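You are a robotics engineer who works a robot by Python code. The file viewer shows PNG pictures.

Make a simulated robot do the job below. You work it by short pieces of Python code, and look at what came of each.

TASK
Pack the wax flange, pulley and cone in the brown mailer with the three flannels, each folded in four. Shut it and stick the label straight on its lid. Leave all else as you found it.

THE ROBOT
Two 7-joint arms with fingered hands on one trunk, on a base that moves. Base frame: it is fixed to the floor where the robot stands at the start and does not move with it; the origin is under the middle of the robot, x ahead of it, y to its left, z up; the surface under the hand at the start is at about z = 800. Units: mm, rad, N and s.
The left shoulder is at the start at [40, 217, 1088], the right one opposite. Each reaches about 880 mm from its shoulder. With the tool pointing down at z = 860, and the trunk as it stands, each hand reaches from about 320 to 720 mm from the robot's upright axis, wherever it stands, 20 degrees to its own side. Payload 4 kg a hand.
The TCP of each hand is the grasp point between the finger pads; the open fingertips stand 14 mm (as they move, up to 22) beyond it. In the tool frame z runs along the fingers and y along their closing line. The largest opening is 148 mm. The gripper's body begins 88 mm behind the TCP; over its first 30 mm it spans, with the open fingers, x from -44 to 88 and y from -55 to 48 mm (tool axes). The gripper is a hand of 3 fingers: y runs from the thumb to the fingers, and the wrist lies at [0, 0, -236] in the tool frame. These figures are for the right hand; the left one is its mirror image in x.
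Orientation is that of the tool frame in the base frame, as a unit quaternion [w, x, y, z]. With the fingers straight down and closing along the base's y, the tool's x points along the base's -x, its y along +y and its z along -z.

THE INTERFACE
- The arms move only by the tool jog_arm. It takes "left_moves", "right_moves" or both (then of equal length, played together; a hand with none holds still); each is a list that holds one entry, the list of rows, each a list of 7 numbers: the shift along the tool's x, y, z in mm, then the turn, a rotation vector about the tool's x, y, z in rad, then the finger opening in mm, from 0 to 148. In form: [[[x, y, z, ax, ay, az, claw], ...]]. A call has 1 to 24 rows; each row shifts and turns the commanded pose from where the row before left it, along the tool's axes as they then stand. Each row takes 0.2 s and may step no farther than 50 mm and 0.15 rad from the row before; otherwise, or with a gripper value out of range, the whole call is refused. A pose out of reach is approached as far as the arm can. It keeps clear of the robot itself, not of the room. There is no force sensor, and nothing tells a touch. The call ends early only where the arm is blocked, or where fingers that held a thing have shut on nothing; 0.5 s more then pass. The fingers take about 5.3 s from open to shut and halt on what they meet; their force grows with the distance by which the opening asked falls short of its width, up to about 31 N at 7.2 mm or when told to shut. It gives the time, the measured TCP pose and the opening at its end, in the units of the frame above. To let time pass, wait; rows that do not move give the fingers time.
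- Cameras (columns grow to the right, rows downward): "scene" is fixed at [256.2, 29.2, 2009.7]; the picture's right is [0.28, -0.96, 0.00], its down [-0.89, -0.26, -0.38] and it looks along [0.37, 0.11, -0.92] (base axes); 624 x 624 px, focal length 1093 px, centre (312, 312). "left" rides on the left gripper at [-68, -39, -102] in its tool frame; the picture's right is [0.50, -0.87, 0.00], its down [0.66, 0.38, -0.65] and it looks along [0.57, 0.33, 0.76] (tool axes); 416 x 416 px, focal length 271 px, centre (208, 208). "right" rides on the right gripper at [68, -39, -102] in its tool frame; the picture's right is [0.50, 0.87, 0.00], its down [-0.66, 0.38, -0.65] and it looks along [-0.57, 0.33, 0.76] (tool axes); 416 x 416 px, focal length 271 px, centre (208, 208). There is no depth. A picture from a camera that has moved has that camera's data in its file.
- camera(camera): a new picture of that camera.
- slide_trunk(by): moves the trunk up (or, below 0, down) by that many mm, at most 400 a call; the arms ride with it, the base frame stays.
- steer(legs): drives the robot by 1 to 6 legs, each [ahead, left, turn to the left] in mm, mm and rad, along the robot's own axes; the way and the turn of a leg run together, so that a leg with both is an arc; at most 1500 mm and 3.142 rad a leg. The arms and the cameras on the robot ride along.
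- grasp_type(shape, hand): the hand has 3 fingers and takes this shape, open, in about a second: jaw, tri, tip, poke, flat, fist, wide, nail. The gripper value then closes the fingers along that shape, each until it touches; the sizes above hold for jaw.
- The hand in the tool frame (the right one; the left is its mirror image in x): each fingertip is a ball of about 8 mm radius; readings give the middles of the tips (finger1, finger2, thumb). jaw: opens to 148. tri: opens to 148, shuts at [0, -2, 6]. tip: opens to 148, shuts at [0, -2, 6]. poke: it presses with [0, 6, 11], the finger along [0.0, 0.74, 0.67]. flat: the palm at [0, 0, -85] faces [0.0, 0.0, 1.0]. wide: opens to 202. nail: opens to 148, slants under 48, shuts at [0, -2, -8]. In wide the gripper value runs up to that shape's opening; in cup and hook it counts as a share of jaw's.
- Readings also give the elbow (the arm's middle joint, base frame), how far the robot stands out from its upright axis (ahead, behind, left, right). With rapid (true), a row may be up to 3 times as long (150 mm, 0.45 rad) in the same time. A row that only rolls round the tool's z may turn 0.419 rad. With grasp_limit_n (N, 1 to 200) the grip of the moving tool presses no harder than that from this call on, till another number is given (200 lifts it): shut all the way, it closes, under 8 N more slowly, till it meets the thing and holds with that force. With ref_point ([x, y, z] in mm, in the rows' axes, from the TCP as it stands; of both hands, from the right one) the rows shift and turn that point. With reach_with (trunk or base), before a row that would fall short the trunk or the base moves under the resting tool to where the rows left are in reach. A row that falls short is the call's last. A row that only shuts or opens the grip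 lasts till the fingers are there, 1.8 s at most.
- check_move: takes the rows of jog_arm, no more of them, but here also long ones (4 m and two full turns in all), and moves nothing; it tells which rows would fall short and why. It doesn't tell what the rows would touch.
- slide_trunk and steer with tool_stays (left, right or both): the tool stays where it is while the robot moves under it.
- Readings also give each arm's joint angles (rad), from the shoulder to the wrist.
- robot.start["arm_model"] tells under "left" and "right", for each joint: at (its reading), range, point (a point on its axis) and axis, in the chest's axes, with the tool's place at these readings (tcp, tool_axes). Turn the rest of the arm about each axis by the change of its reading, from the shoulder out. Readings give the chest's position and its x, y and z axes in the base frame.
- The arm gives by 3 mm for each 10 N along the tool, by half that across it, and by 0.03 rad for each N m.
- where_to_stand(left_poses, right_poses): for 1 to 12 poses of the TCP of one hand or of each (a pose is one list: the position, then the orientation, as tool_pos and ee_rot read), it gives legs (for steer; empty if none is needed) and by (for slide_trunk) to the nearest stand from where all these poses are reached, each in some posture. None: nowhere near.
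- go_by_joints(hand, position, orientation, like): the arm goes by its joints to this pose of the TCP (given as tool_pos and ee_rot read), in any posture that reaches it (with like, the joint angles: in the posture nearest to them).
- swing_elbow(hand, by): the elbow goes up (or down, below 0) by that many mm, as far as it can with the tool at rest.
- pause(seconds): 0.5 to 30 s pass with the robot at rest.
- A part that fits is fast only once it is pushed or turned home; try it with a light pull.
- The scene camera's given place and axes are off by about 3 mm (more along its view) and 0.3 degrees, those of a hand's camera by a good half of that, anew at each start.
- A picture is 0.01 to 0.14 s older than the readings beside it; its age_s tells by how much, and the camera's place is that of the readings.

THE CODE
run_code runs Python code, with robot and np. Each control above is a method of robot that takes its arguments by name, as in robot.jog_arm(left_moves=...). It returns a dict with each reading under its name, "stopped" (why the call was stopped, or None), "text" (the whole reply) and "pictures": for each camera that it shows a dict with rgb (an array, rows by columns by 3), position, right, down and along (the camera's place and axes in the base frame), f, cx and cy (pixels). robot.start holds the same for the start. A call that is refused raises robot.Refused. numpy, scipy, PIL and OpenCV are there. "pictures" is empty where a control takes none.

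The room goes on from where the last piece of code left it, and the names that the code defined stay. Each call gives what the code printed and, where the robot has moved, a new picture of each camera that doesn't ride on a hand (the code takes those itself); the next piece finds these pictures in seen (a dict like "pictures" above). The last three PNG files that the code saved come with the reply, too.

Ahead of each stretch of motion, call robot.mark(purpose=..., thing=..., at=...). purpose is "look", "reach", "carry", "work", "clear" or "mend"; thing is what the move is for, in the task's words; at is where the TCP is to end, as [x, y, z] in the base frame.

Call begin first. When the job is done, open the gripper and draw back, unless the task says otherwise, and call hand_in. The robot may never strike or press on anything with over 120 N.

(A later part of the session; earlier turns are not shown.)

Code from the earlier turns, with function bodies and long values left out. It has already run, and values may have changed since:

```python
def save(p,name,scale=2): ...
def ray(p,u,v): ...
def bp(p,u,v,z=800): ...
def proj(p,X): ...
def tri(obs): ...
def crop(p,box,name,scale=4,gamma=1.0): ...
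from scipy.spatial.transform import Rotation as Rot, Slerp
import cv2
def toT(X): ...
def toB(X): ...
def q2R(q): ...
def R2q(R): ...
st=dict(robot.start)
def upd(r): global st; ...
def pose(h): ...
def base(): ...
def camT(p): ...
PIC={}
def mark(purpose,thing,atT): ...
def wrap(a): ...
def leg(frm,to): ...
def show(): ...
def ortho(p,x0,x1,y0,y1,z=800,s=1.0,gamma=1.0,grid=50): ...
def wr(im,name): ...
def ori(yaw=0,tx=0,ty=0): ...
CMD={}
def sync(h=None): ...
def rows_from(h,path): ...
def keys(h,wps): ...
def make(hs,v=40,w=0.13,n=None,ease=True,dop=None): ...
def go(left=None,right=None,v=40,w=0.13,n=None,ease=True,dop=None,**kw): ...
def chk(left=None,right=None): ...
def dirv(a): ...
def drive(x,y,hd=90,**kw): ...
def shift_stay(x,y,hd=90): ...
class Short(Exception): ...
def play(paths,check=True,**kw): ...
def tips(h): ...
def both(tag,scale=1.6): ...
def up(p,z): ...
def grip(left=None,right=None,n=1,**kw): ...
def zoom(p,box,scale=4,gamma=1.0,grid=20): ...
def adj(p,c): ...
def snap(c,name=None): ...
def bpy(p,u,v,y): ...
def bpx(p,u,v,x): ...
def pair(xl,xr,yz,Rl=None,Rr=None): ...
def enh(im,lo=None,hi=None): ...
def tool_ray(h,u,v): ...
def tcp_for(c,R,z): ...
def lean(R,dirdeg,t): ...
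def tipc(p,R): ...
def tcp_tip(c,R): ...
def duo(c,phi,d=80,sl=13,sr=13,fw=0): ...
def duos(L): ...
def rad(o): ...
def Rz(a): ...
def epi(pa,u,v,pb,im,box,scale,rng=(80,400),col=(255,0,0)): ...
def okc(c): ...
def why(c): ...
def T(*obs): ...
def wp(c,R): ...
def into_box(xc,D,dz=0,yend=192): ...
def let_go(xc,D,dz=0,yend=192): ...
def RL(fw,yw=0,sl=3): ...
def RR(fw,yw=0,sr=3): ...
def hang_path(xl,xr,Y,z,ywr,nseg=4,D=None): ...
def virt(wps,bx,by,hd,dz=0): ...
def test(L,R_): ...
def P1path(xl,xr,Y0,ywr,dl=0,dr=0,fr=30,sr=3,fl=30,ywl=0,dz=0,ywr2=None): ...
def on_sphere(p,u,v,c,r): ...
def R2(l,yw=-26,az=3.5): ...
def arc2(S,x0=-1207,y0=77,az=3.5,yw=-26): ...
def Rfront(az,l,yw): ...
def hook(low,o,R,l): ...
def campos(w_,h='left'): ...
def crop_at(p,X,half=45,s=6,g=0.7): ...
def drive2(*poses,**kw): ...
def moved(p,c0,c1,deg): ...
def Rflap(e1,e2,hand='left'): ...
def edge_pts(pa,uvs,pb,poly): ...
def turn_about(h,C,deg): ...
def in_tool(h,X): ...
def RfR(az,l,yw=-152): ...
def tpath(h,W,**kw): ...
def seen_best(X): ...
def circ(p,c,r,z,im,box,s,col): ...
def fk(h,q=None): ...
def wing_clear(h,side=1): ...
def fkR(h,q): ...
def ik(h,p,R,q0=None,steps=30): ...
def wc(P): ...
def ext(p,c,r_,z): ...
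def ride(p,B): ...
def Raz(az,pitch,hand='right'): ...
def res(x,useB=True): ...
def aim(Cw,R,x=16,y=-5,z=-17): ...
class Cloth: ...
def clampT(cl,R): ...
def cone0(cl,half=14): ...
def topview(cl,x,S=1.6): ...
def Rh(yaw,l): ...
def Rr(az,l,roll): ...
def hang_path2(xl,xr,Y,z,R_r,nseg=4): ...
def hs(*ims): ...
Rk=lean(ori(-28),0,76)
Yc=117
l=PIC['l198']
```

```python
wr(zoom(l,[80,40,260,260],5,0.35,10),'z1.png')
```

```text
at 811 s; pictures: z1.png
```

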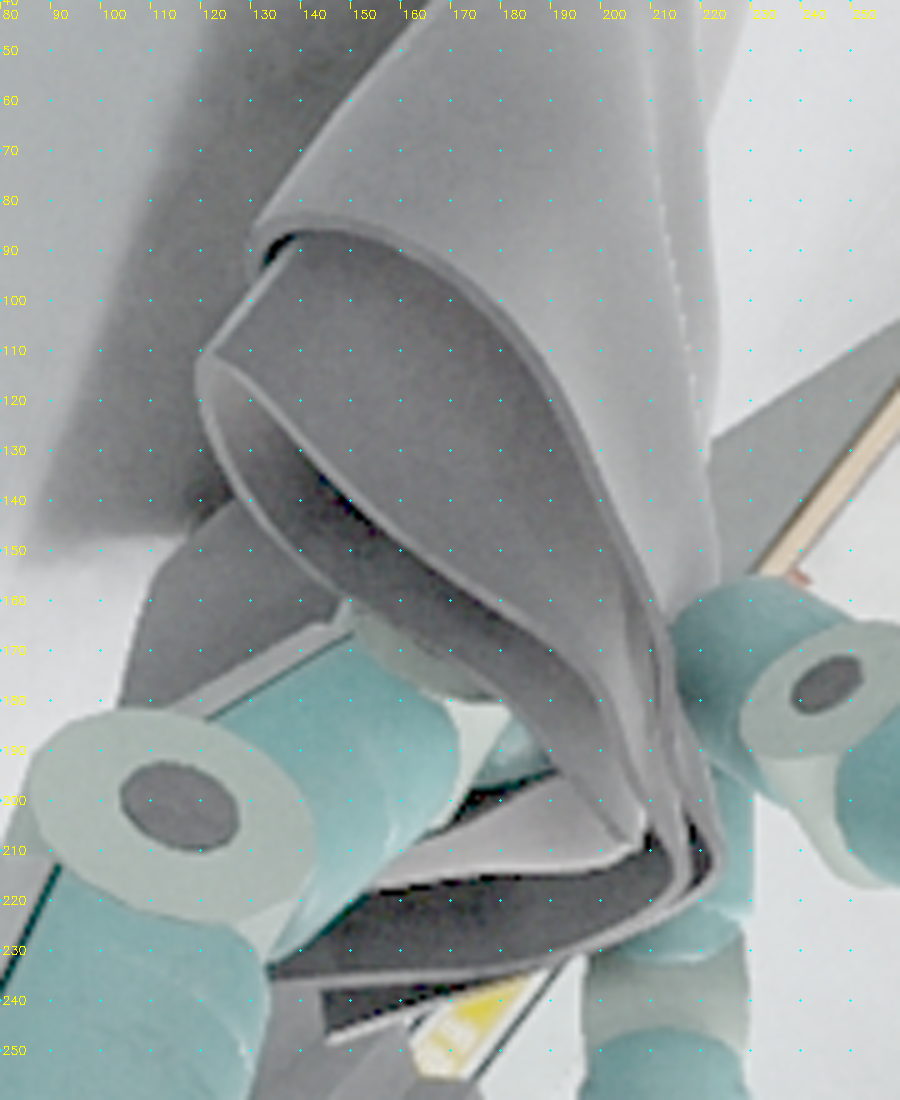

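```python
Rc2=Rfront(0,45,-28)
go(left=[wp((-1165,114,920),lean(ori(-28),0,56))+(0,),wp((-1130,110,1010),Rc2)+(0,)],v=16,w=0.08)
both('199',2); l=PIC['l199']; print(st['left_fingertips'])
```

```text
left at [-1134.9   108.4  1013.4] err [-0.   0.2 -0.2] rot err [-0.001, -0.003, -0.003] open 0.0
[[-7.9, 6.2, 9.6], [8.5, 3.5, 8.3], [-0.1, -9.4, 6.9]]
at 815 s; pictures: scene, hands.png
```

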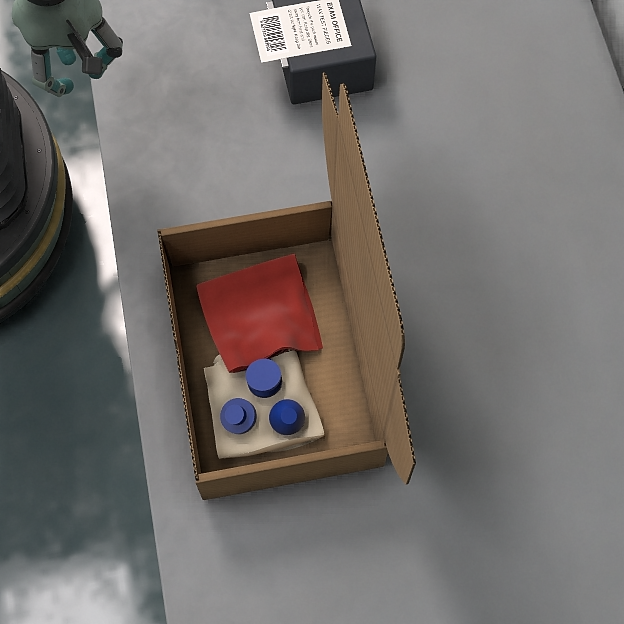

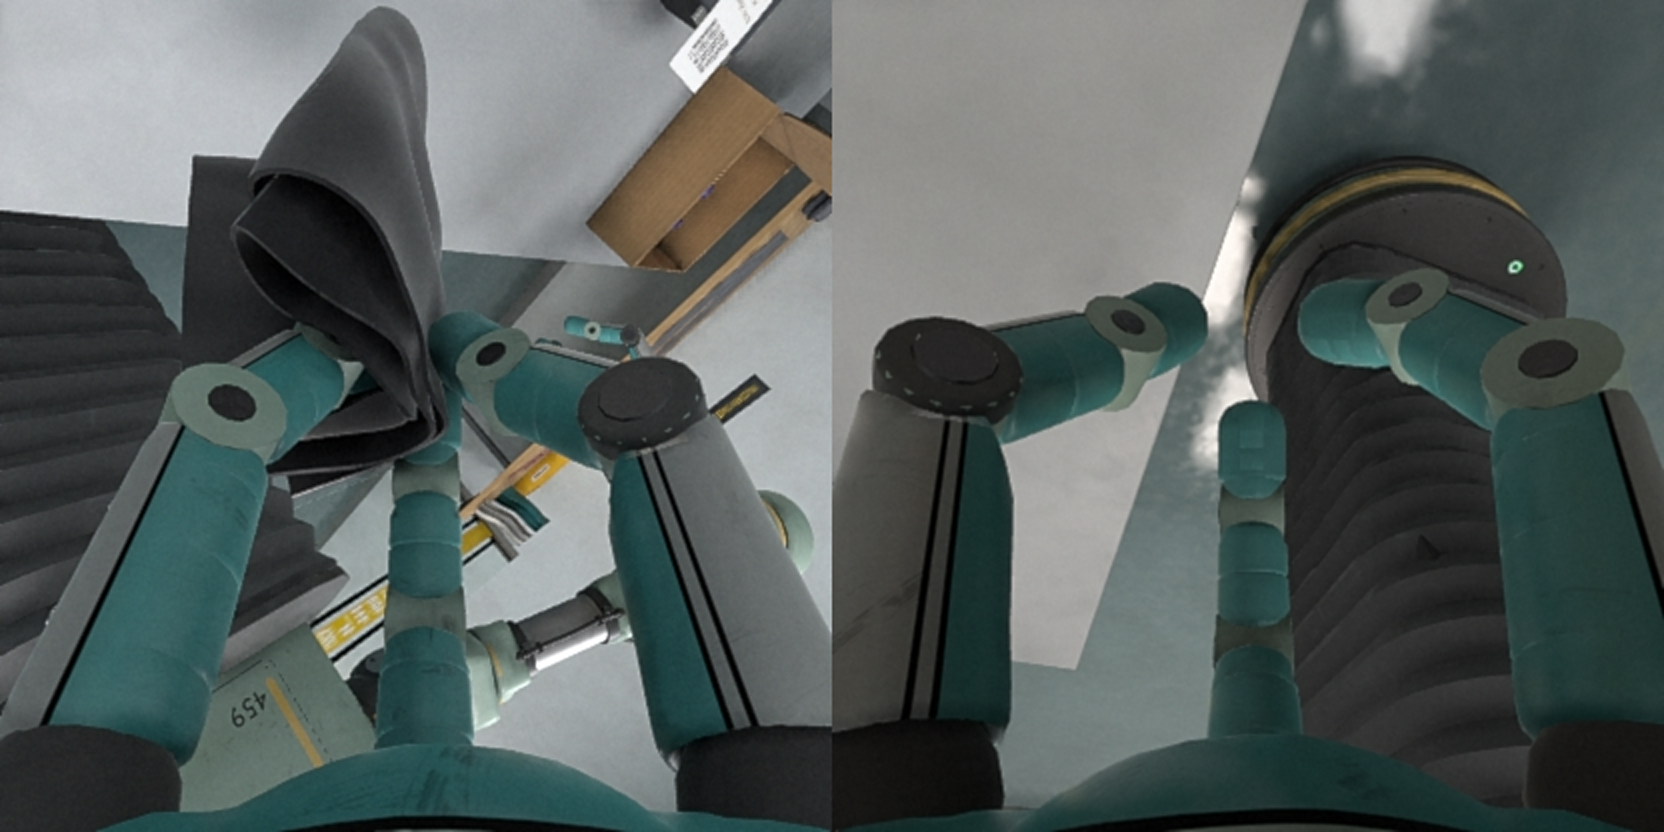

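```python
show()
```

```text
t 814.0 base [-1058.  -421.] 89.9 chest z 1109.6
left [-1134.9   108.4  1013.4] y [-0.33 -0.88 -0.33] z [ 0.71 -0.   -0.7 ] open 0.0 jaw q [1.143, 0.48, -0.538, 1.632, 2.386, -2.138, -1.876] elb [-1425.   -65.   996.]
right [-719.2   -5.6  934.5] y [-0.17 -0.98  0.01] z [-0.   -0.01 -1.  ] open 27.2 jaw q [2.196, 1.063, -2.182, 2.04, -1.84, 1.679, 0.524] elb [-531. -211. 1213.]
at 815 s; pictures: none, as the robot has not moved
```

```python
s=snap('scene','s200'); l=snap('left','l200'); r_=snap('right','r200')
wr(np.asarray(s['rgb']),'a.png')
wr(ortho(s,-700,-50,-50,450,z=830,s=1.6,gamma=0.8),'b.png')
wr(hs(zoom(l,(0,0,416,416),1.5,0.8,0),zoom(r_,(0,0,416,416),1.5,0.8,0)),'c.png')
```

```text
at 815 s; pictures: a.png, b.png, c.png
```

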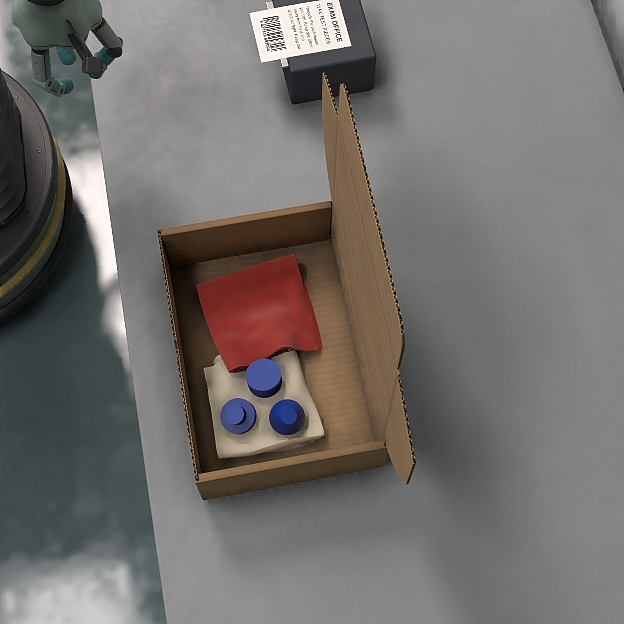

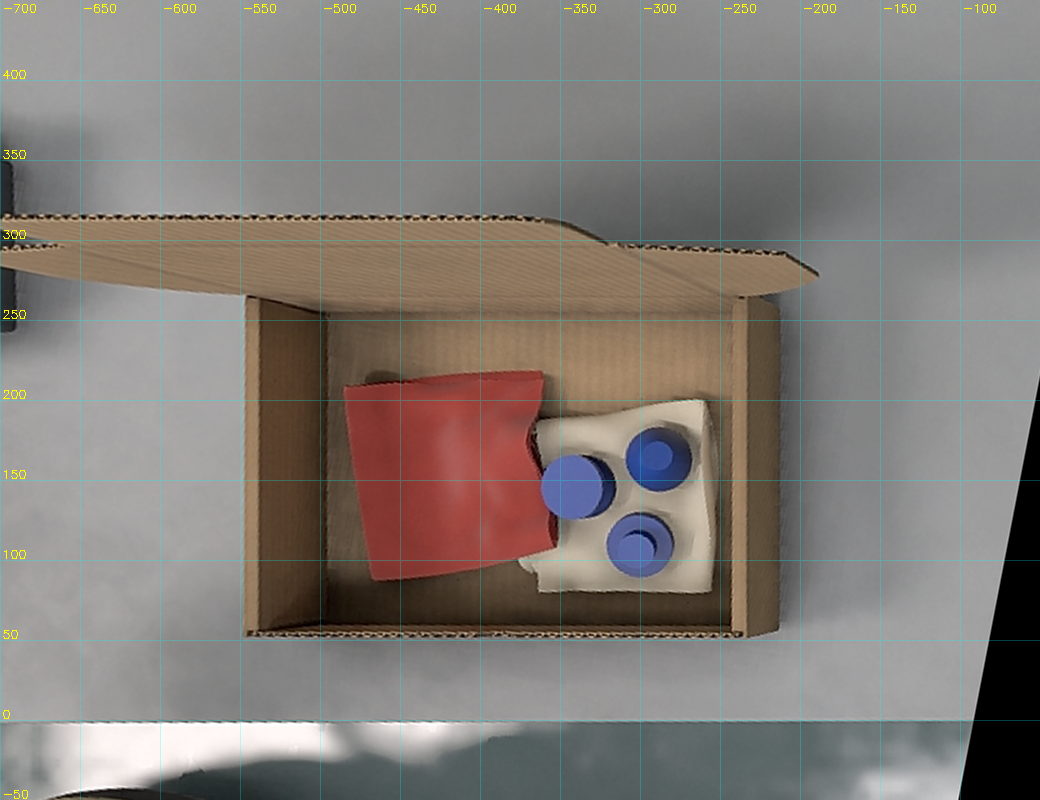

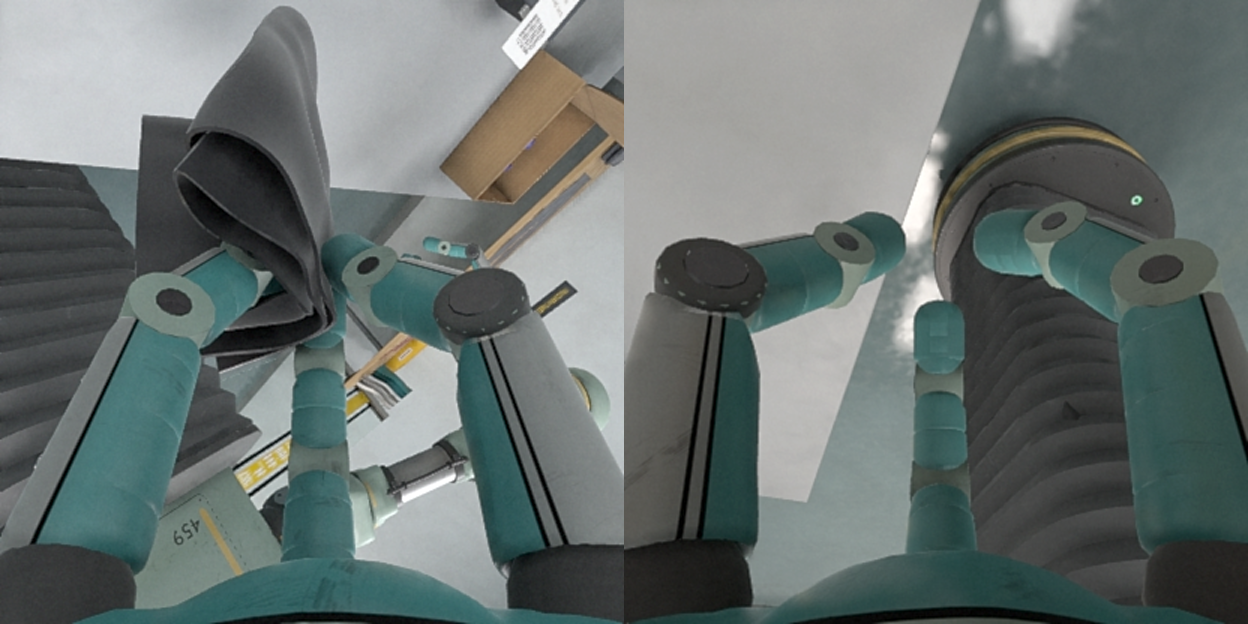

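```python
print(l['position'])
for u,v in [(95,77),(130,80),(92,170),(188,4),(205,15),(126,88),(116,118)]:
    d=ray(l,u,v)
    d=d[1] if isinstance(d,tuple) else d
    print((u,v),np.round(d,2),[np.round(l['position']+d*(l['position'][2]-z)/-d[2]) for z in (950,905,850,800)])
wr(zoom(l,(60,0,260,260),4,0.6,20),'a.png')
```

```text
[-1236.37   174.59  1055.24]
(95, 77) [ 0.52 -0.4  -0.76] [array([-1164.,   119.,   950.]), array([-1133.,    96.,   905.]), array([-1095.,    67.,   850.]), array([-1061.,    41.,   800.])]
(130, 80) [ 0.61 -0.36 -0.71] [array([-1147.,   121.,   950.]), array([-1108.,    99.,   905.]), array([-1061.,    71.,   850.]), array([-1019.,    46.,   800.])]
(92, 170) [ 0.5  -0.63 -0.59] [array([-1148.,    62.,   950.]), array([-1110.,    13.,   905.]), array([-1063.,   -46.,   850.]), array([-1021.,   -99.,   800.])]
(188, 4) [ 0.7  -0.09 -0.71] [array([-1133.,   161.,   950.]), array([-1089.,   155.,   905.]), array([-1036.,   148.,   850.]), array([-987.,  141.,  800.])]
(205, 15) [ 0.74 -0.09 -0.67] [array([-1121.,   160.,   950.]), array([-1072.,   154.,   905.]), array([-1012.,   147.,   850.]), array([-957.,  140.,  800.])]
(126, 88) [ 0.6  -0.38 -0.7 ] [array([-1147.,   117.,   950.]), array([-1109.,    92.,   905.]), array([-1062.,    62.,   850.]), array([-1020.,    35.,   800.])]
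(116, 118) [ 0.57 -0.48 -0.67] [array([-1146.,   100.,   950.]), array([-1107.,    67.,   905.]), array([-1060.,    28.,   850.]), array([-1017.,    -8.,   800.])]
at 815 s; pictures: a.png
```

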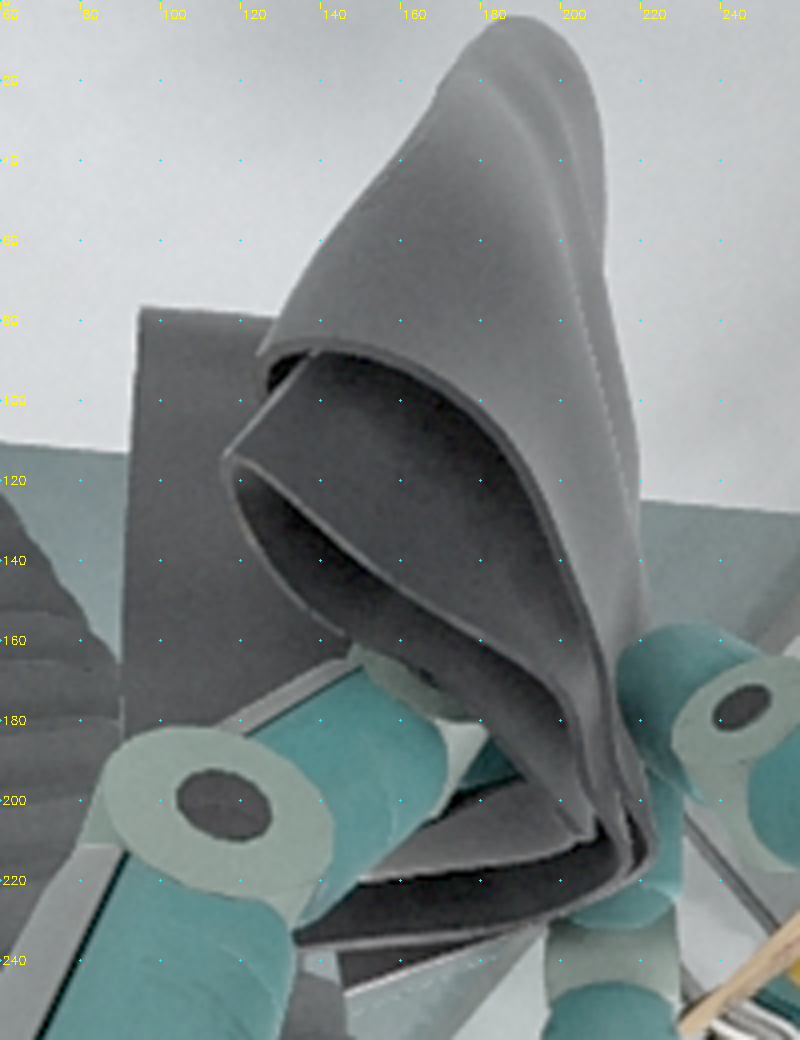

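```python
def orthoY(p,x0,x1,z0,z1,y=258,s=1.0,gamma=1.0,grid=50):
    xs=np.arange(x0,x1,1/s); zs=np.arange(z1,z0,-1/s)
    X,Z=np.meshgrid(xs,zs); D=np.stack([X,np.full_like(X,y),Z],-1)-p['position']
    zz=D@p['along']; u=p['cx']+p['f']*(D@p['right'])/zz-0.5; v=p['cy']+p['f']*(D@p['down'])/zz-0.5
    u[zz<=0]=-10
    a=((np.asarray(p['rgb'])/255.)**gamma*255).astype('uint8')
    im=cv2.remap(a,u.astype('f4'),v.astype('f4'),cv2.INTER_CUBIC)
    if grid:
        ov=im.copy()
        for x in range(int(np.ceil(x0/grid))*grid,int(x1),grid):
            c=int((x-x0)*s); cv2.line(ov,(c,0),(c,im.shape[0]),(0,255,255),1)
        for z in range(int(np.ceil(z0/grid))*grid,int(z1),grid):
            c=int((z1-z)*s); cv2.line(ov,(0,c),(im.shape[1],c),(0,255,255),1)
        im=cv2.addWeighted(im,0.75,ov,0.25,0)
        for x in range(int(np.ceil(x0/grid))*grid,int(x1),grid):
            cv2.putText(im,str(x),(int((x-x0)*s)+2,12),cv2.FONT_HERSHEY_SIMPLEX,0.4,(255,255,0),1)
        for z in range(int(np.ceil(z0/grid))*grid,int(z1),grid):
            cv2.putText(im,str(z),(2,int((z1-z)*s)-2),cv2.FONT_HERSHEY_SIMPLEX,0.4,(255,255,0),1)
    return im
def infr(p,P):
    D=np.array(P,float)-p['position']; z=D@p['along']
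    if z<=0: return False
    u=p['cx']+p['f']*(D@p['right'])/z; v=p['cy']+p['f']*(D@p['down'])/z
    return 0<u<2*p['cx'] and 0<v<2*p['cy']
pts=[(-593,258,900),(-593,258,1080),(-144,258,900),(-144,258,1080),(-500,258,1165),(-240,258,1165)]
for k,p in PIC.items():
    if k[0]=='s': continue
    f=[int(infr(p,P)) for P in pts]
    if f[0]+f[1]==2 or f[2]+f[3]==2: print(k,f,np.round(p['position']))
```

```text
l28 [0, 0, 1, 1, 0, 1] [-794.   81.  973.]
l31 [0, 0, 1, 1, 0, 1] [-794.   81.  973.]
l34 [0, 1, 1, 1, 1, 1] [-828.   70. 1280.]
l35 [1, 1, 1, 1, 1, 1] [-754.  -47. 1281.]
l40 [0, 1, 1, 1, 1, 1] [-1012.    69.   971.]
l42a [0, 1, 1, 1, 1, 1] [-869.   72.  970.]
l42 [0, 1, 1, 1, 1, 1] [-870.   72.  970.]
r53a [1, 1, 0, 0, 0, 0] [-256.   87. 1304.]
l53 [1, 1, 1, 1, 1, 1] [-1287.    43.   987.]
l54 [1, 1, 1, 1, 1, 1] [-1220.    83.   953.]
l55 [1, 1, 1, 1, 1, 1] [-1220.    83.   953.]
l56 [1, 1, 1, 1, 1, 1] [-1146.    63.   938.]
l57 [1, 1, 1, 1, 1, 1] [-1104.    71.   928.]
l58 [1, 1, 1, 1, 1, 1] [-1073.    87.   925.]
l59 [1, 1, 1, 1, 1, 1] [-1132.    90.   930.]
l60 [1, 1, 1, 1, 1, 1] [-1180.    55.   958.]
l61 [1, 1, 1, 1, 1, 1] [-1097.    35.   930.]
l62 [1, 1, 1, 1, 1, 1] [-1097.    35.   930.]
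l69 [1, 1, 1, 1, 0, 1] [-1380.   130.   800.]
l70 [1, 0, 1, 1, 0, 1] [-1331.   131.   799.]
l71 [1, 1, 1, 1, 1, 1] [-1325.   132.   789.]
l72 [1, 1, 1, 1, 1, 1] [-1327.   132.   789.]
l73 [1, 1, 1, 1, 1, 1] [-1327.   132.   789.]
l80 [1, 1, 1, 1, 1, 1] [-1075.  -200.   774.]
l81 [1, 1, 1, 1, 1, 1] [-1089.  -130.   793.]
l82 [1, 1, 1, 0, 1, 0] [-1095.  -111.   900.]
l88 [1, 1, 1, 1, 0, 0] [-1272.   269.  1019.]
l89 [1, 1, 1, 1, 0, 0] [-1271.   269.  1019.]
l90 [1, 1, 1, 1, 1, 1] [-1310.   245.  1006.]
l91 [1, 1, 1, 1, 1, 1] [-1281.   226.   967.]
l92 [1, 1, 1, 1, 1, 1] [-1259.    35.   959.]
l93 [1, 1, 1, 1, 1, 1] [-1278.    72.   953.]
l94 [1, 1, 1, 1, 1, 1] [-1205.    75.   934.]
l95 [0, 1, 1, 1, 1, 1] [-1163.    64.   898.]
l96 [1, 1, 1, 1, 1, 1] [-1137.    89.   903.]
l97 [0, 1, 1, 1, 1, 1] [-1129.    95.   908.]
l98 [0, 1, 1, 1, 1, 1] [-1129.    95.   908.]
l101 [1, 1, 1, 1, 0, 0] [-1163.    18.  1267.]
l102 [1, 1, 1, 1, 0, 0] [-1164.    18.  1266.]
l103 [1, 1, 1, 1, 0, 0] [-1164.    18.  1266.]
l104 [1, 1, 1, 1, 0, 0] [-1163.    18.  1266.]
l105 [1, 1, 1, 1, 0, 0] [-1163.    18.  1266.]
l106 [1, 1, 1, 1, 0, 0] [-1164.    18.  1266.]
l112 [1, 1, 1, 1, 1, 1] [-1387.   187.   779.]
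l113 [1, 1, 1, 1, 0, 1] [-1317.   185.   794.]
l114 [1, 1, 1, 1, 0, 1] [-1330.   186.   793.]
l119 [1, 1, 1, 1, 1, 1] [-1115.  -197.   784.]
l120 [1, 1, 1, 1, 1, 1] [-1116.  -123.   793.]
l122 [1, 1, 0, 0, 1, 0] [-295.   90. 1079.]
l153 [1, 1, 1, 1, 0, 0] [-1147.    67.  1280.]
r153 [1, 1, 0, 0, 1, 0] [-225.   84. 1020.]
l154 [1, 1, 1, 1, 0, 0] [-1141.    68.  1279.]
l161 [1, 1, 1, 1, 1, 1] [-1328.    99.  1058.]
l162 [0, 1, 1, 1, 1, 1] [-1369.    61.   940.]
l163 [0, 1, 1, 1, 1, 1] [-1369.    61.   940.]
l164 [0, 1, 1, 1, 1, 1] [-1369.    61.   940.]
l165 [1, 1, 1, 1, 1, 1] [-1344.    47.   954.]
l166 [1, 1, 1, 1, 1, 1] [-1344.    47.   954.]
l167 [1, 1, 1, 1, 1, 1] [-1272.    14.   976.]
l168 [1, 1, 1, 1, 1, 1] [-1272.    14.   976.]
l169 [1, 1, 1, 1, 1, 1] [-1330.    14.   983.]
l170 [1, 1, 1, 1, 1, 1] [-1330.    14.   983.]
l171 [1, 1, 1, 1, 1, 1] [-1295.     0.   962.]
l172 [1, 1, 1, 1, 1, 1] [-1295.     0.   962.]
l173 [1, 1, 1, 1, 1, 1] [-1221.    42.   922.]
l174 [1, 1, 1, 1, 1, 1] [-1175.    52.   914.]
l175 [1, 1, 1, 1, 1, 1] [-1175.    52.   914.]
l184 [1, 1, 1, 1, 0, 1] [-1366.   206.   781.]
l185 [1, 1, 1, 1, 0, 1] [-1312.   209.   793.]
l186 [1, 1, 1, 1, 0, 1] [-1313.   209.   801.]
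l187 [1, 1, 1, 1, 0, 1] [-1318.   209.   803.]
l188 [1, 1, 1, 1, 0, 1] [-1318.   209.   806.]
l194 [1, 1, 1, 1, 1, 1] [-1375.   182.   782.]
l195 [1, 1, 1, 1, 1, 1] [-1338.   181.   780.]
l196 [1, 1, 1, 1, 1, 1] [-1325.   183.   800.]
l197 [1, 1, 1, 1, 1, 1] [-1325.   183.   800.]
l198 [1, 0, 1, 1, 0, 1] [-1311.   180.   872.]
at 815 s; pictures: none, as the robot has not moved
```

```python
wr(orthoY(PIC['l35'],-640,-100,790,1200,s=2,gamma=0.8),'a.png')
wr(hs(orthoY(PIC['l122'],-640,-400,790,1200,s=2,gamma=0.8),orthoY(PIC['r153'],-640,-400,790,1200,s=2,gamma=0.8)),'b.png')
wr(orthoY(PIC['s200'],-640,-100,790,1200,s=2,gamma=0.8),'c.png')
```

```text
at 815 s; pictures: a.png, b.png, c.png
```

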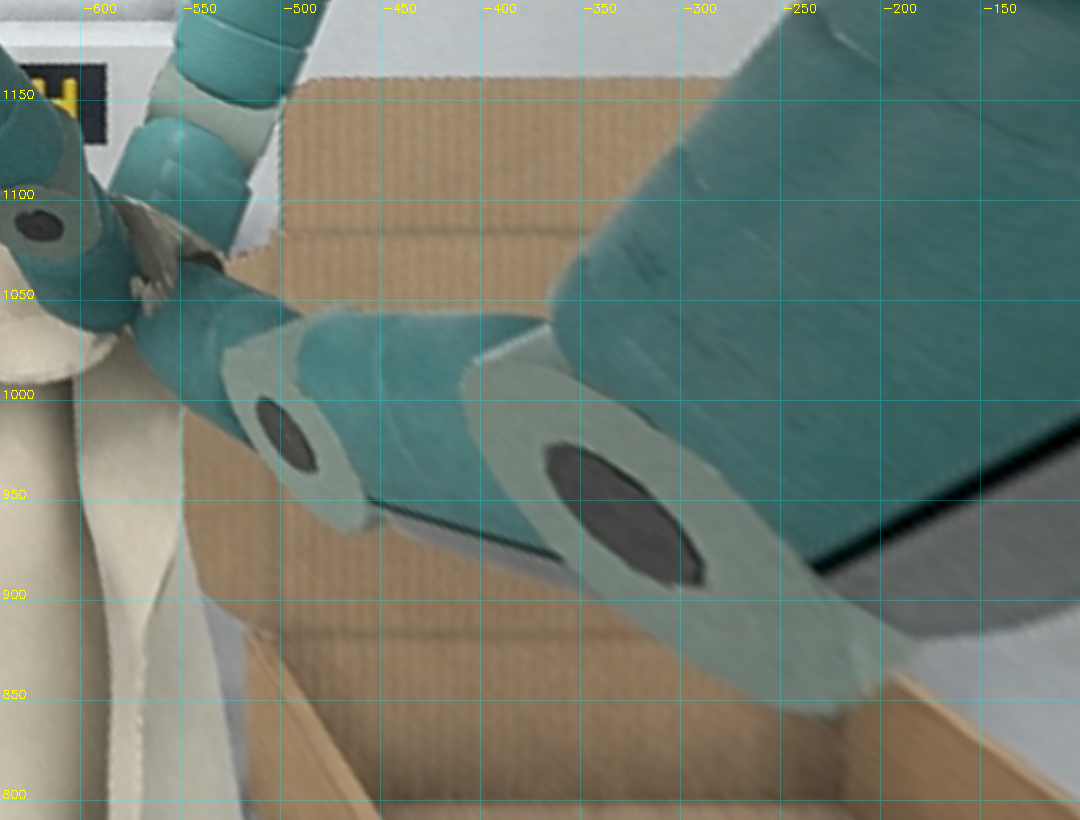

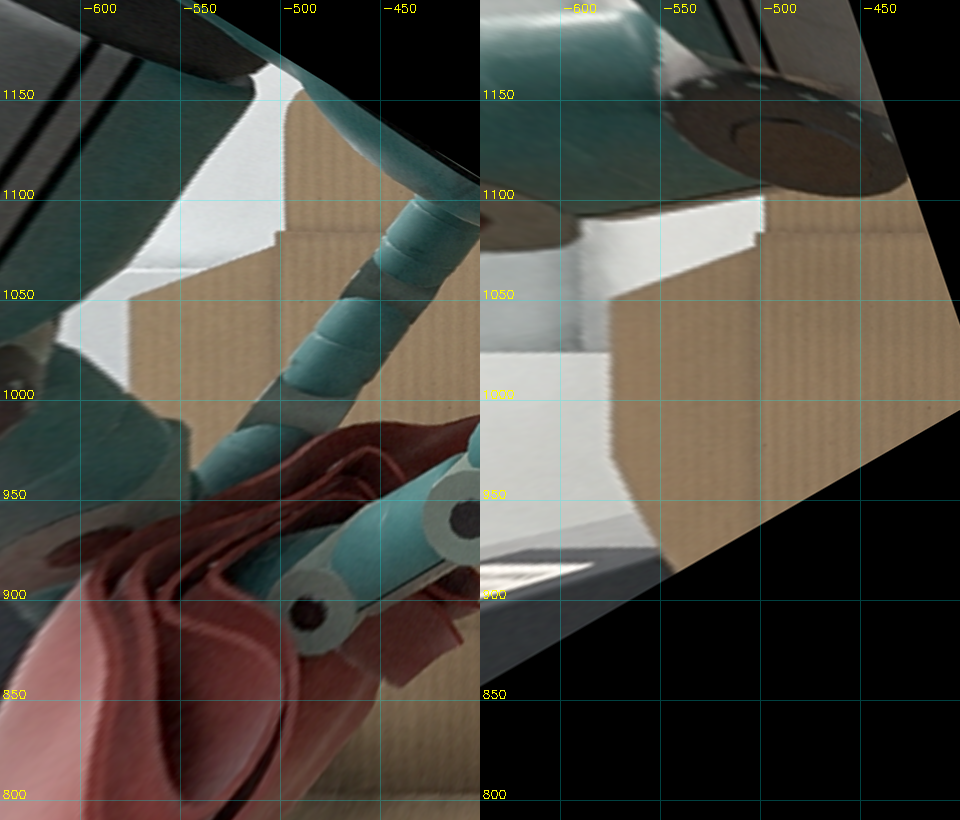

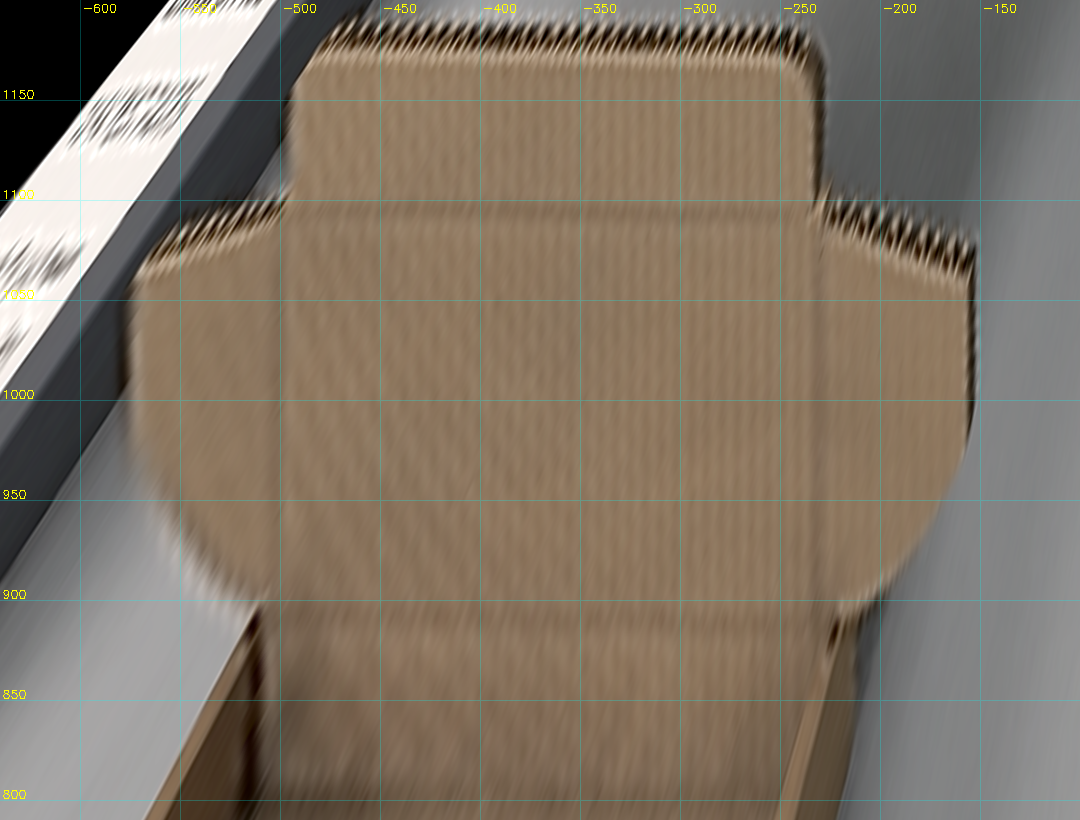

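```python
LID=dict(Y=257.5,z=883.,xl=-502.5,xr=-232.,L=201.)
def Rx(d): return Rot.from_euler('x',d,degrees=True).as_matrix()
def lidp(x,r,h,tau): return np.array([0,LID['Y'],LID['z']])+Rx(tau)@np.array([x,-r,h])
def wingw(hd,al,tau,r=57,h=156,ln=25,back=0,lead=0):
    sg=-1 if hd=='left' else 1; xc=LID['xl'] if sg<0 else LID['xr']
    P=lidp(xc+sg*r*np.cos(np.radians(al)),r*np.sin(np.radians(al)),h,tau)
    R=Rx(tau)@Rz(-sg*(al+lead))@ori(0,-sg*ln,0)
    return wp(P-back*R[:,2],R)
seq=[(0,0),(25,0),(50,0),(75,8),(100,22),(100,35),(100,48)]
for by in (-405,-365,-330,-290):
    for dz in (120,180,220):
        WL=[wingw('left',0,0,back=50)]+[wingw('left',a,t) for a,t in seq]
        WR=[wingw('right',0,0,back=50)]+[wingw('right',a,t) for a,t in seq]
        print(by,dz,test(virt(WL,-367,by,90,dz),virt(WR,-367,by,90,dz)))
```

```text
-405 120 (False, [('right', 'row 6, 7, 8 (row 6: joint 5, 7 at its end (1 is at the shoulder); shor')])
-405 180 (False, [('right', 'row 6, 7, 8 (row 6: joint 5, 7 at its end (1 is at the shoulder); shor')])
-405 220 (False, [('right', 'row 6, 7, 8 (row 6: joint 5, 7 at its end (1 is at the shoulder); shor')])
-365 120 (False, [('right', 'row 6, 7, 8 (row 6: joint 5, 7 at its end (1 is at the shoulder); shor')])
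-365 180 (False, [('right', 'row 6, 7, 8 (row 6: joint 5, 7 at its end (1 is at the shoulder); shor')])
-365 220 (False, [('left ', "row 8 (row 8: the arm would meet the robot's body; short by 7.0 mm and"), ('right', 'row 6, 7, 8 (row 6: joint 5, 7 at its end (1 is at the shoulder); shor')])
-330 120 (False, [('left ', 'row 7, 8 (row 7: joint 4 at its end (1 is at the shoulder); short by 2'), ('right', 'row 6, 7, 8 (row 6: joint 5, 7 at its end (1 is at the shoulder); shor')])
-330 180 (False, [('left ', "row 8 (row 8: the arm would meet the robot's body; short by 9.0 mm and"), ('right', 'row 6, 7, 8 (row 6: joint 5, 7 at its end (1 is at the shoulder); shor')])
-330 220 (False, [('left ', "row 8 (row 8: the arm would meet the robot's body; short by 19.0 mm an"), ('right', 'row 6, 7, 8 (row 6: joint 5, 7 at its end (1 is at the shoulder); shor')])
-290 120 (False, [('left ', 'row 6, 7, 8 (row 6: joint 4 at its end (1 is at the shoulder); short b'), ('right', 'row 6, 7, 8 (row 6: joint 4, 5, 7 at its end (1 is at the shoulder); s')])
-290 180 (False, [('left ', 'row 7, 8 (row 7: joint 4, 6 at its end (1 is at the shoulder); short b'), ('right', 'row 6, 7, 8 (row 6: joint 5, 7 at its end (1 is at the shoulder); shor')])
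-290 220 (False, [('left ', "row 8 (row 8: the arm would meet the robot's body; short by 34.0 mm an"), ('right', 'row 6, 7, 8 (row 6: joint 5, 7 at its end (1 is at the shoulder); shor')])
at 815 s; pictures: scene
```

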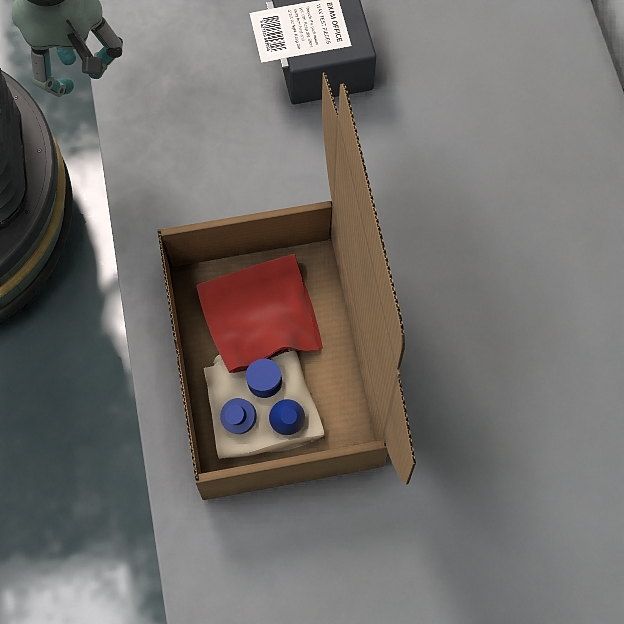

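```python
for h in ('left','right'):
    am=robot.start['arm_model'][h]; print(h,np.round(am['range'],2).tolist(),np.round(am['at'],2))
    W=virt([wingw(h,0,0,back=50)]+[wingw(h,a,t) for a,t in seq],-367,-405,90,170)
    q=None
    for w_ in W:
        q,P=ik(h,w_[0],w_[1],q,steps=15); print(np.round(q,2),'elb',np.round(P[3]-[base()[0],base()[1],0]))
```

```text
left [[-1.15, 2.97], [-0.4, 2.57], [-2.57, 2.57], [0.03, 2.51], [-2.86, 2.86], [-2.86, 2.86], [-3.0, 3.0]] [ 1.87  0.62 -1.51  1.78 -2.04  2.17 -1.13]
[ 1.38  0.36 -0.67  0.68  2.05 -2.29 -2.08] elb [-321.  390. 1066.]
[ 1.29  0.33 -0.66  0.72  1.96 -2.18 -2.13] elb [-313.  387. 1036.]
[ 1.12  0.51 -0.71  1.27  1.9  -2.02 -1.51] elb [-371.  350.  989.]
[ 1.07  0.57 -0.79  1.58  1.73 -1.94 -0.89] elb [-389.  335.  977.]
[ 0.99  0.58 -0.89  1.94  1.42 -2.01 -0.18] elb [-390.  321.  952.]
[ 0.81  0.45 -0.99  2.15  1.04 -2.29  0.5 ] elb [-348.  300.  888.]
[ 0.69  0.53 -1.2   2.22  0.54 -2.09  0.54] elb [-371.  263.  864.]
[ 0.62  0.56 -1.42  2.14  0.05 -1.92  0.68] elb [-381.  235.  848.]
right [[-1.15, 2.97], [-0.4, 2.57], [-2.57, 2.57], [0.03, 2.51], [-2.86, 2.86], [-2.86, 2.86], [-3.0, 3.0]] [ 1.95  0.75 -1.59  1.78 -2.01  2.16  1.87]
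[ 1.71  0.42 -1.92  0.67 -1.34  1.69 -0.36] elb [ 346.  382. 1147.]
[ 1.63  0.4  -1.9   0.71 -1.33  1.58 -0.29] elb [ 340.  386. 1122.]
[ 1.7   0.62 -1.91  1.26 -1.44  1.16  0.62] elb [ 410.  352. 1142.]
[ 1.79  0.64 -2.01  1.58 -1.74  0.98  1.52] elb [ 420.  342. 1165.]
[ 1.79  0.61 -2.05  1.93 -2.43  1.13  2.54] elb [ 410.  348. 1167.]
[ 1.67  0.44 -2.1   2.13 -3.08  1.7   3.2 ] elb [ 354.  381. 1131.]
[ 1.6   0.31 -2.34  2.21 -3.57  2.03  3.37] elb [ 315.  394. 1100.]
[ 1.5   0.09 -2.63  2.13 -4.    2.46  3.42] elb [ 241.  402. 1059.]
at 815 s; pictures: none, as the robot has not moved
```

```python
def jac(h,q):
    P1,R1=fkR(h,q); J=np.zeros((6,7))
    for i in range(7):
        dq=q.copy(); dq[i]+=1e-4; P2,R2_=fkR(h,dq); J[:,i]=np.r_[(P2[-1]-P1[-1])/300,Rot.from_matrix(R2_@R1.T).as_rotvec()]/1e-4
    return J,P1,R1
def manifold(h,q,p,R,n=14,step=0.22):
    out=[]
    for sgn in (1,-1):
        qq=q.copy(); prev=None; L=[]
        for k in range(n):
            J,P1,R1=jac(h,qq); nv=np.linalg.svd(J)[2][-1]
            if prev is None: nv=nv*np.sign(nv[2])*sgn
            elif nv@prev<0: nv=-nv
            prev=nv; qq=qq+step*nv
            for _ in range(2):
                J,P1,R1=jac(h,qq); e=np.r_[(p-P1[-1])/300,Rot.from_matrix(R@R1.T).as_rotvec()]; qq=qq+np.linalg.pinv(J)@e
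            L.append(qq.copy())
        out=out+L if sgn<0 else L[::-1]+[q.copy()]
    return out
h='right'; rg=np.array(robot.start['arm_model'][h]['range'])
W=virt([wingw(h,0,0,back=50,ln=20)]+[wingw(h,a,t,ln=20) for a,t in seq],-367,-405,90,170)
q=None
for i,w_ in enumerate(W):
    q,P=ik(h,w_[0],w_[1],q,steps=15)
    if i in (1,5,7):
        print('pose',i,'sh',np.round(P[1]-[base()[0],base()[1],0]),'wr',np.round(P[5]-[base()[0],base()[1],0]))
        for qq in manifold(h,q,w_[0],w_[1])[::2]:
            print('  ',np.round(qq,2),np.round(fk(h,qq)[3]-[base()[0],base()[1],0]),'OK' if ((qq>rg[:,0])&(qq<rg[:,1])).all() else '')
```

```text
pose 1 sh [ 220.   40. 1110.] wr [ 276.  660. 1096.]
   [ 1.23  0.14 -0.16  0.73 -3.54  2.51 -0.85] [ 269.  391. 1019.] 
   [ 1.25  0.21 -0.38  0.73 -3.22  2.39 -0.69] [ 287.  390. 1025.] 
   [ 1.29  0.27 -0.61  0.73 -2.91  2.26 -0.54] [ 304.  389. 1035.] 
   [ 1.34  0.33 -0.85  0.73 -2.6   2.12 -0.42] [ 318.  388. 1049.] OK
   [ 1.41  0.37 -1.1   0.73 -2.29  1.97 -0.32] [ 329.  387. 1067.] OK
   [ 1.49  0.39 -1.37  0.73 -1.99  1.83 -0.26] [ 335.  387. 1087.] OK
   [ 1.57  0.4  -1.65  0.73 -1.69  1.69 -0.22] [ 336.  387. 1108.] OK
   [ 1.66  0.38 -1.93  0.73 -1.39  1.57 -0.23] [ 332.  388. 1130.] OK
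   [ 1.74  0.34 -2.21  0.73 -1.09  1.48 -0.27] [ 322.  390. 1150.] OK
   [ 1.8   0.28 -2.49  0.73 -0.78  1.41 -0.34] [ 306.  392. 1167.] OK
   [ 1.84  0.21 -2.77  0.73 -0.46  1.38 -0.45] [ 286.  394. 1180.] 
   [ 1.86  0.12 -3.04  0.73 -0.16  1.39 -0.58] [ 263.  396. 1186.] 
   [ 1.86  0.03 -3.32  0.73  0.13  1.44 -0.72] [ 238.  398. 1186.] 
   [ 1.83 -0.06 -3.61  0.73  0.4   1.54 -0.85] [ 214.  400. 1178.] 
   [ 1.77 -0.14 -3.91  0.73  0.64  1.68 -0.98] [ 193.  402. 1163.] 
pose 5 sh [ 220.   40. 1110.] wr [ 109.  392. 1017.]
   [ 0.6   0.17 -0.59  2.1  -4.1   2.49  1.37] [268. 265. 825.] 
   [ 0.72  0.31 -0.78  2.1  -3.9   2.44  1.65] [314. 288. 858.] 
   [ 0.85  0.42 -0.97  2.1  -3.7   2.35  1.93] [348. 309. 897.] 
   [ 1.    0.49 -1.17  2.1  -3.51  2.23  2.19] [370. 328. 940.] 
   [ 1.17  0.54 -1.39  2.1  -3.33  2.09  2.45] [383. 344. 987.] 
   [ 1.35  0.55 -1.62  2.1  -3.17  1.94  2.7 ] [ 386.  358. 1037.] 
   [ 1.53  0.52 -1.85  2.1  -3.03  1.77  2.94] [ 378.  370. 1089.] 
   [ 1.71  0.45 -2.08  2.1  -2.92  1.59  3.18] [ 359.  378. 1142.] 
   [ 1.86  0.35 -2.3   2.1  -2.82  1.41  3.44] [ 326.  381. 1192.] 
   [ 2.    0.21 -2.51  2.1  -2.76  1.21  3.71] [ 281.  378. 1237.] 
   [ 2.1   0.04 -2.69  2.1  -2.76  1.02  4.  ] [ 225.  370. 1270.] 
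   [ 2.16 -0.13 -2.85  2.1  -2.82  0.86  4.32] [ 166.  356. 1288.] 
   [ 2.2  -0.3  -3.    2.1  -2.95  0.75  4.65] [ 111.  339. 1291.] 
   [ 2.21 -0.45 -3.13  2.1  -3.13  0.68  4.99] [  63.  322. 1283.] 
   [ 2.2  -0.59 -3.26  2.1  -3.34  0.66  5.32] [  21.  305. 1267.] 
pose 7 sh [ 220.   40. 1110.] wr [109. 286. 867.]
   [ 0.12  0.25 -0.69  2.16 -4.13  1.48  2.09] [292. 106. 757.] 
   [ 0.3   0.41 -0.94  2.16 -4.19  1.67  2.26] [343. 157. 786.] 
   [ 0.51  0.51 -1.22  2.16 -4.22  1.86  2.42] [375. 210. 825.] 
   [ 0.74  0.55 -1.51  2.16 -4.22  2.02  2.57] [388. 261. 871.] 
   [ 0.98  0.53 -1.81  2.16 -4.2   2.16  2.73] [382. 309. 921.] 
   [ 1.2   0.45 -2.1   2.16 -4.14  2.26  2.93] [359. 351. 974.] 
   [ 1.39  0.32 -2.35  2.16 -4.03  2.31  3.18] [ 318.  383. 1026.] 
   [ 1.52  0.16 -2.56  2.16 -3.88  2.3   3.46] [ 265.  401. 1068.] 
   [ 1.62 -0.01 -2.73  2.16 -3.7   2.23  3.75] [ 207.  406. 1100.] 
   [ 1.68 -0.19 -2.89  2.16 -3.53  2.12  4.06] [ 146.  399. 1120.] 
   [ 1.71 -0.38 -3.04  2.16 -3.36  1.98  4.35] [  85.  380. 1129.] 
   [ 1.72 -0.57 -3.2   2.16 -3.22  1.83  4.65] [  27.  351. 1126.] 
   [ 1.68 -0.76 -3.39  2.16 -3.1   1.67  4.93] [ -24.  313. 1112.] 
   [ 1.59 -0.93 -3.61  2.16 -3.02  1.51  5.2 ] [ -63.  272. 1087.] 
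   [ 1.42 -1.06 -3.89  2.16 -2.98  1.38  5.42] [ -87.  233. 1059.]
at 815 s; pictures: none, as the robot has not moved
```

```python
def wingw(hd,al,tau,r=57,h=156,ln=25,back=0,lead=0,flip=None):
    if flip is None: flip=(hd=='right')
    sg=-1 if hd=='left' else 1; xc=LID['xl'] if sg<0 else LID['xr']
    P=lidp(xc+sg*r*np.cos(np.radians(al)),r*np.sin(np.radians(al)),h,tau)
    R=Rx(tau)@Rz(-sg*(al+lead))@ori(180 if flip else 0,-sg*ln,0)
    return wp(P-back*R[:,2],R)
h='right'
W=virt([wingw(h,0,0,back=50)]+[wingw(h,a,t) for a,t in seq],-367,-405,90,170)
q=np.array([1.38,0.36,-0.67,0.68,2.05,-2.29,-2.08])
for w_ in W:
    q,P=ik(h,w_[0],w_[1],q,steps=15); print(np.round(q,2),'elb',np.round(P[3]-[base()[0],base()[1],0]))
Rl=CMD['left'][1]
WLay=[wp((-400,135,1100),Rl),wp((-255,140,990),Rl),wp((-252,140,940),Rl),wp((-300,140,900),Rl),wp((-350,140,865),Rfront(0,38,-28))]
print(test(virt(WLay,-367,-405,90,170),None))
q=None
for w_ in virt(WLay,-367,-405,90,170):
    q,P=ik('left',w_[0],w_[1],q,steps=15); print(np.round(q,2),'elb',np.round(P[3]-[base()[0],base()[1],0]))
```

```text
[ 1.5   0.39 -1.14  0.61  2.31 -2.03  0.9 ] elb [ 336.  388. 1097.]
[ 1.42  0.37 -1.15  0.65  2.23 -1.91  0.87] elb [ 330.  387. 1070.]
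[ 1.36  0.61 -1.22  1.24  2.04 -1.61  1.49] elb [ 407.  350. 1053.]
[ 1.38  0.68 -1.33  1.56  1.78 -1.49  2.17] elb [ 428.  337. 1060.]
[ 1.36  0.68 -1.44  1.92  1.4  -1.59  3.04] elb [ 429.  335. 1051.]
[ 1.22  0.55 -1.53  2.14  1.12 -2.05  3.96] elb [ 388.  347. 1001.]
[ 1.06  0.55 -1.66  2.22  0.73 -2.15  4.11] elb [389. 323. 950.]
[ 0.94  0.53 -1.83  2.13  0.32 -2.18  4.25] elb [382. 300. 909.]
(True, [])
[ 0.97  0.35 -0.5   1.59  2.16 -2.1  -2.  ] elb [-322.  346.  936.]
[ 0.81 -0.01 -0.51  1.38  1.65 -1.92 -2.25] elb [-191.  325.  878.]
[ 0.74 -0.04 -0.49  1.29  1.56 -1.83 -2.41] elb [-183.  308.  860.]
[ 0.68  0.04 -0.44  1.28  1.58 -1.82 -2.53] elb [-211.  292.  842.]
[ 0.66  0.1  -0.46  1.27  1.55 -1.86 -2.55] elb [-235.  288.  839.]
at 815 s; pictures: scene
```

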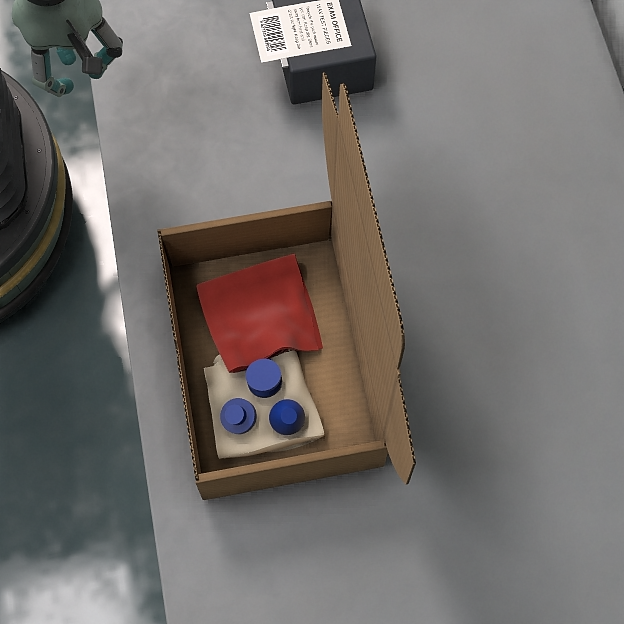

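```python
def wingw(hd,al,tau,r=57,h=156,ln=25,back=0,lead=0,flip=False):
    sg=-1 if hd=='left' else 1; xc=LID['xl'] if sg<0 else LID['xr']
    P=lidp(xc+sg*r*np.cos(np.radians(al)),r*np.sin(np.radians(al)),h,tau)
    R=Rx(tau)@Rz(-sg*(al+lead))@ori(180 if flip else 0,-sg*ln,0)
    return wp(P-back*R[:,2],R)
mark('carry','grey flannel',(-439,126,1180))
r=upd(robot.slide_trunk(by=170)); sync()
r=drive(-367,-405,90); print(r.get('stopped')); show()
s=snap('scene','s201'); l=snap('left','l201'); r_=snap('right','r201')
wr(zoom(s,(60,150,460,550),2.5,0.7,20),'a.png')
wr(hs(zoom(l,(0,0,416,416),1.5,0.7,0),zoom(r_,(0,0,416,416),1.5,0.7,0)),'b.png')
```

```text
None
t 821.9 base [-358. -404.] 89.5 chest z 1278.7
left [-437.6  119.5 1183.5] y [-0.34 -0.88 -0.33] z [ 0.71 -0.01 -0.71] open 0.0 jaw q [1.143, 0.476, -0.529, 1.635, 2.391, -2.154, -1.862] elb [-725.  -53. 1165.]
right [ -21.8    3.9 1105.6] y [-0.17 -0.98  0.  ] z [ 0. -0. -1.] open 27.2 jaw q [2.199, 1.063, -2.18, 2.042, -1.838, 1.684, 0.522] elb [ 168. -202. 1383.]
at 822 s; pictures: scene, a.png, b.png
```

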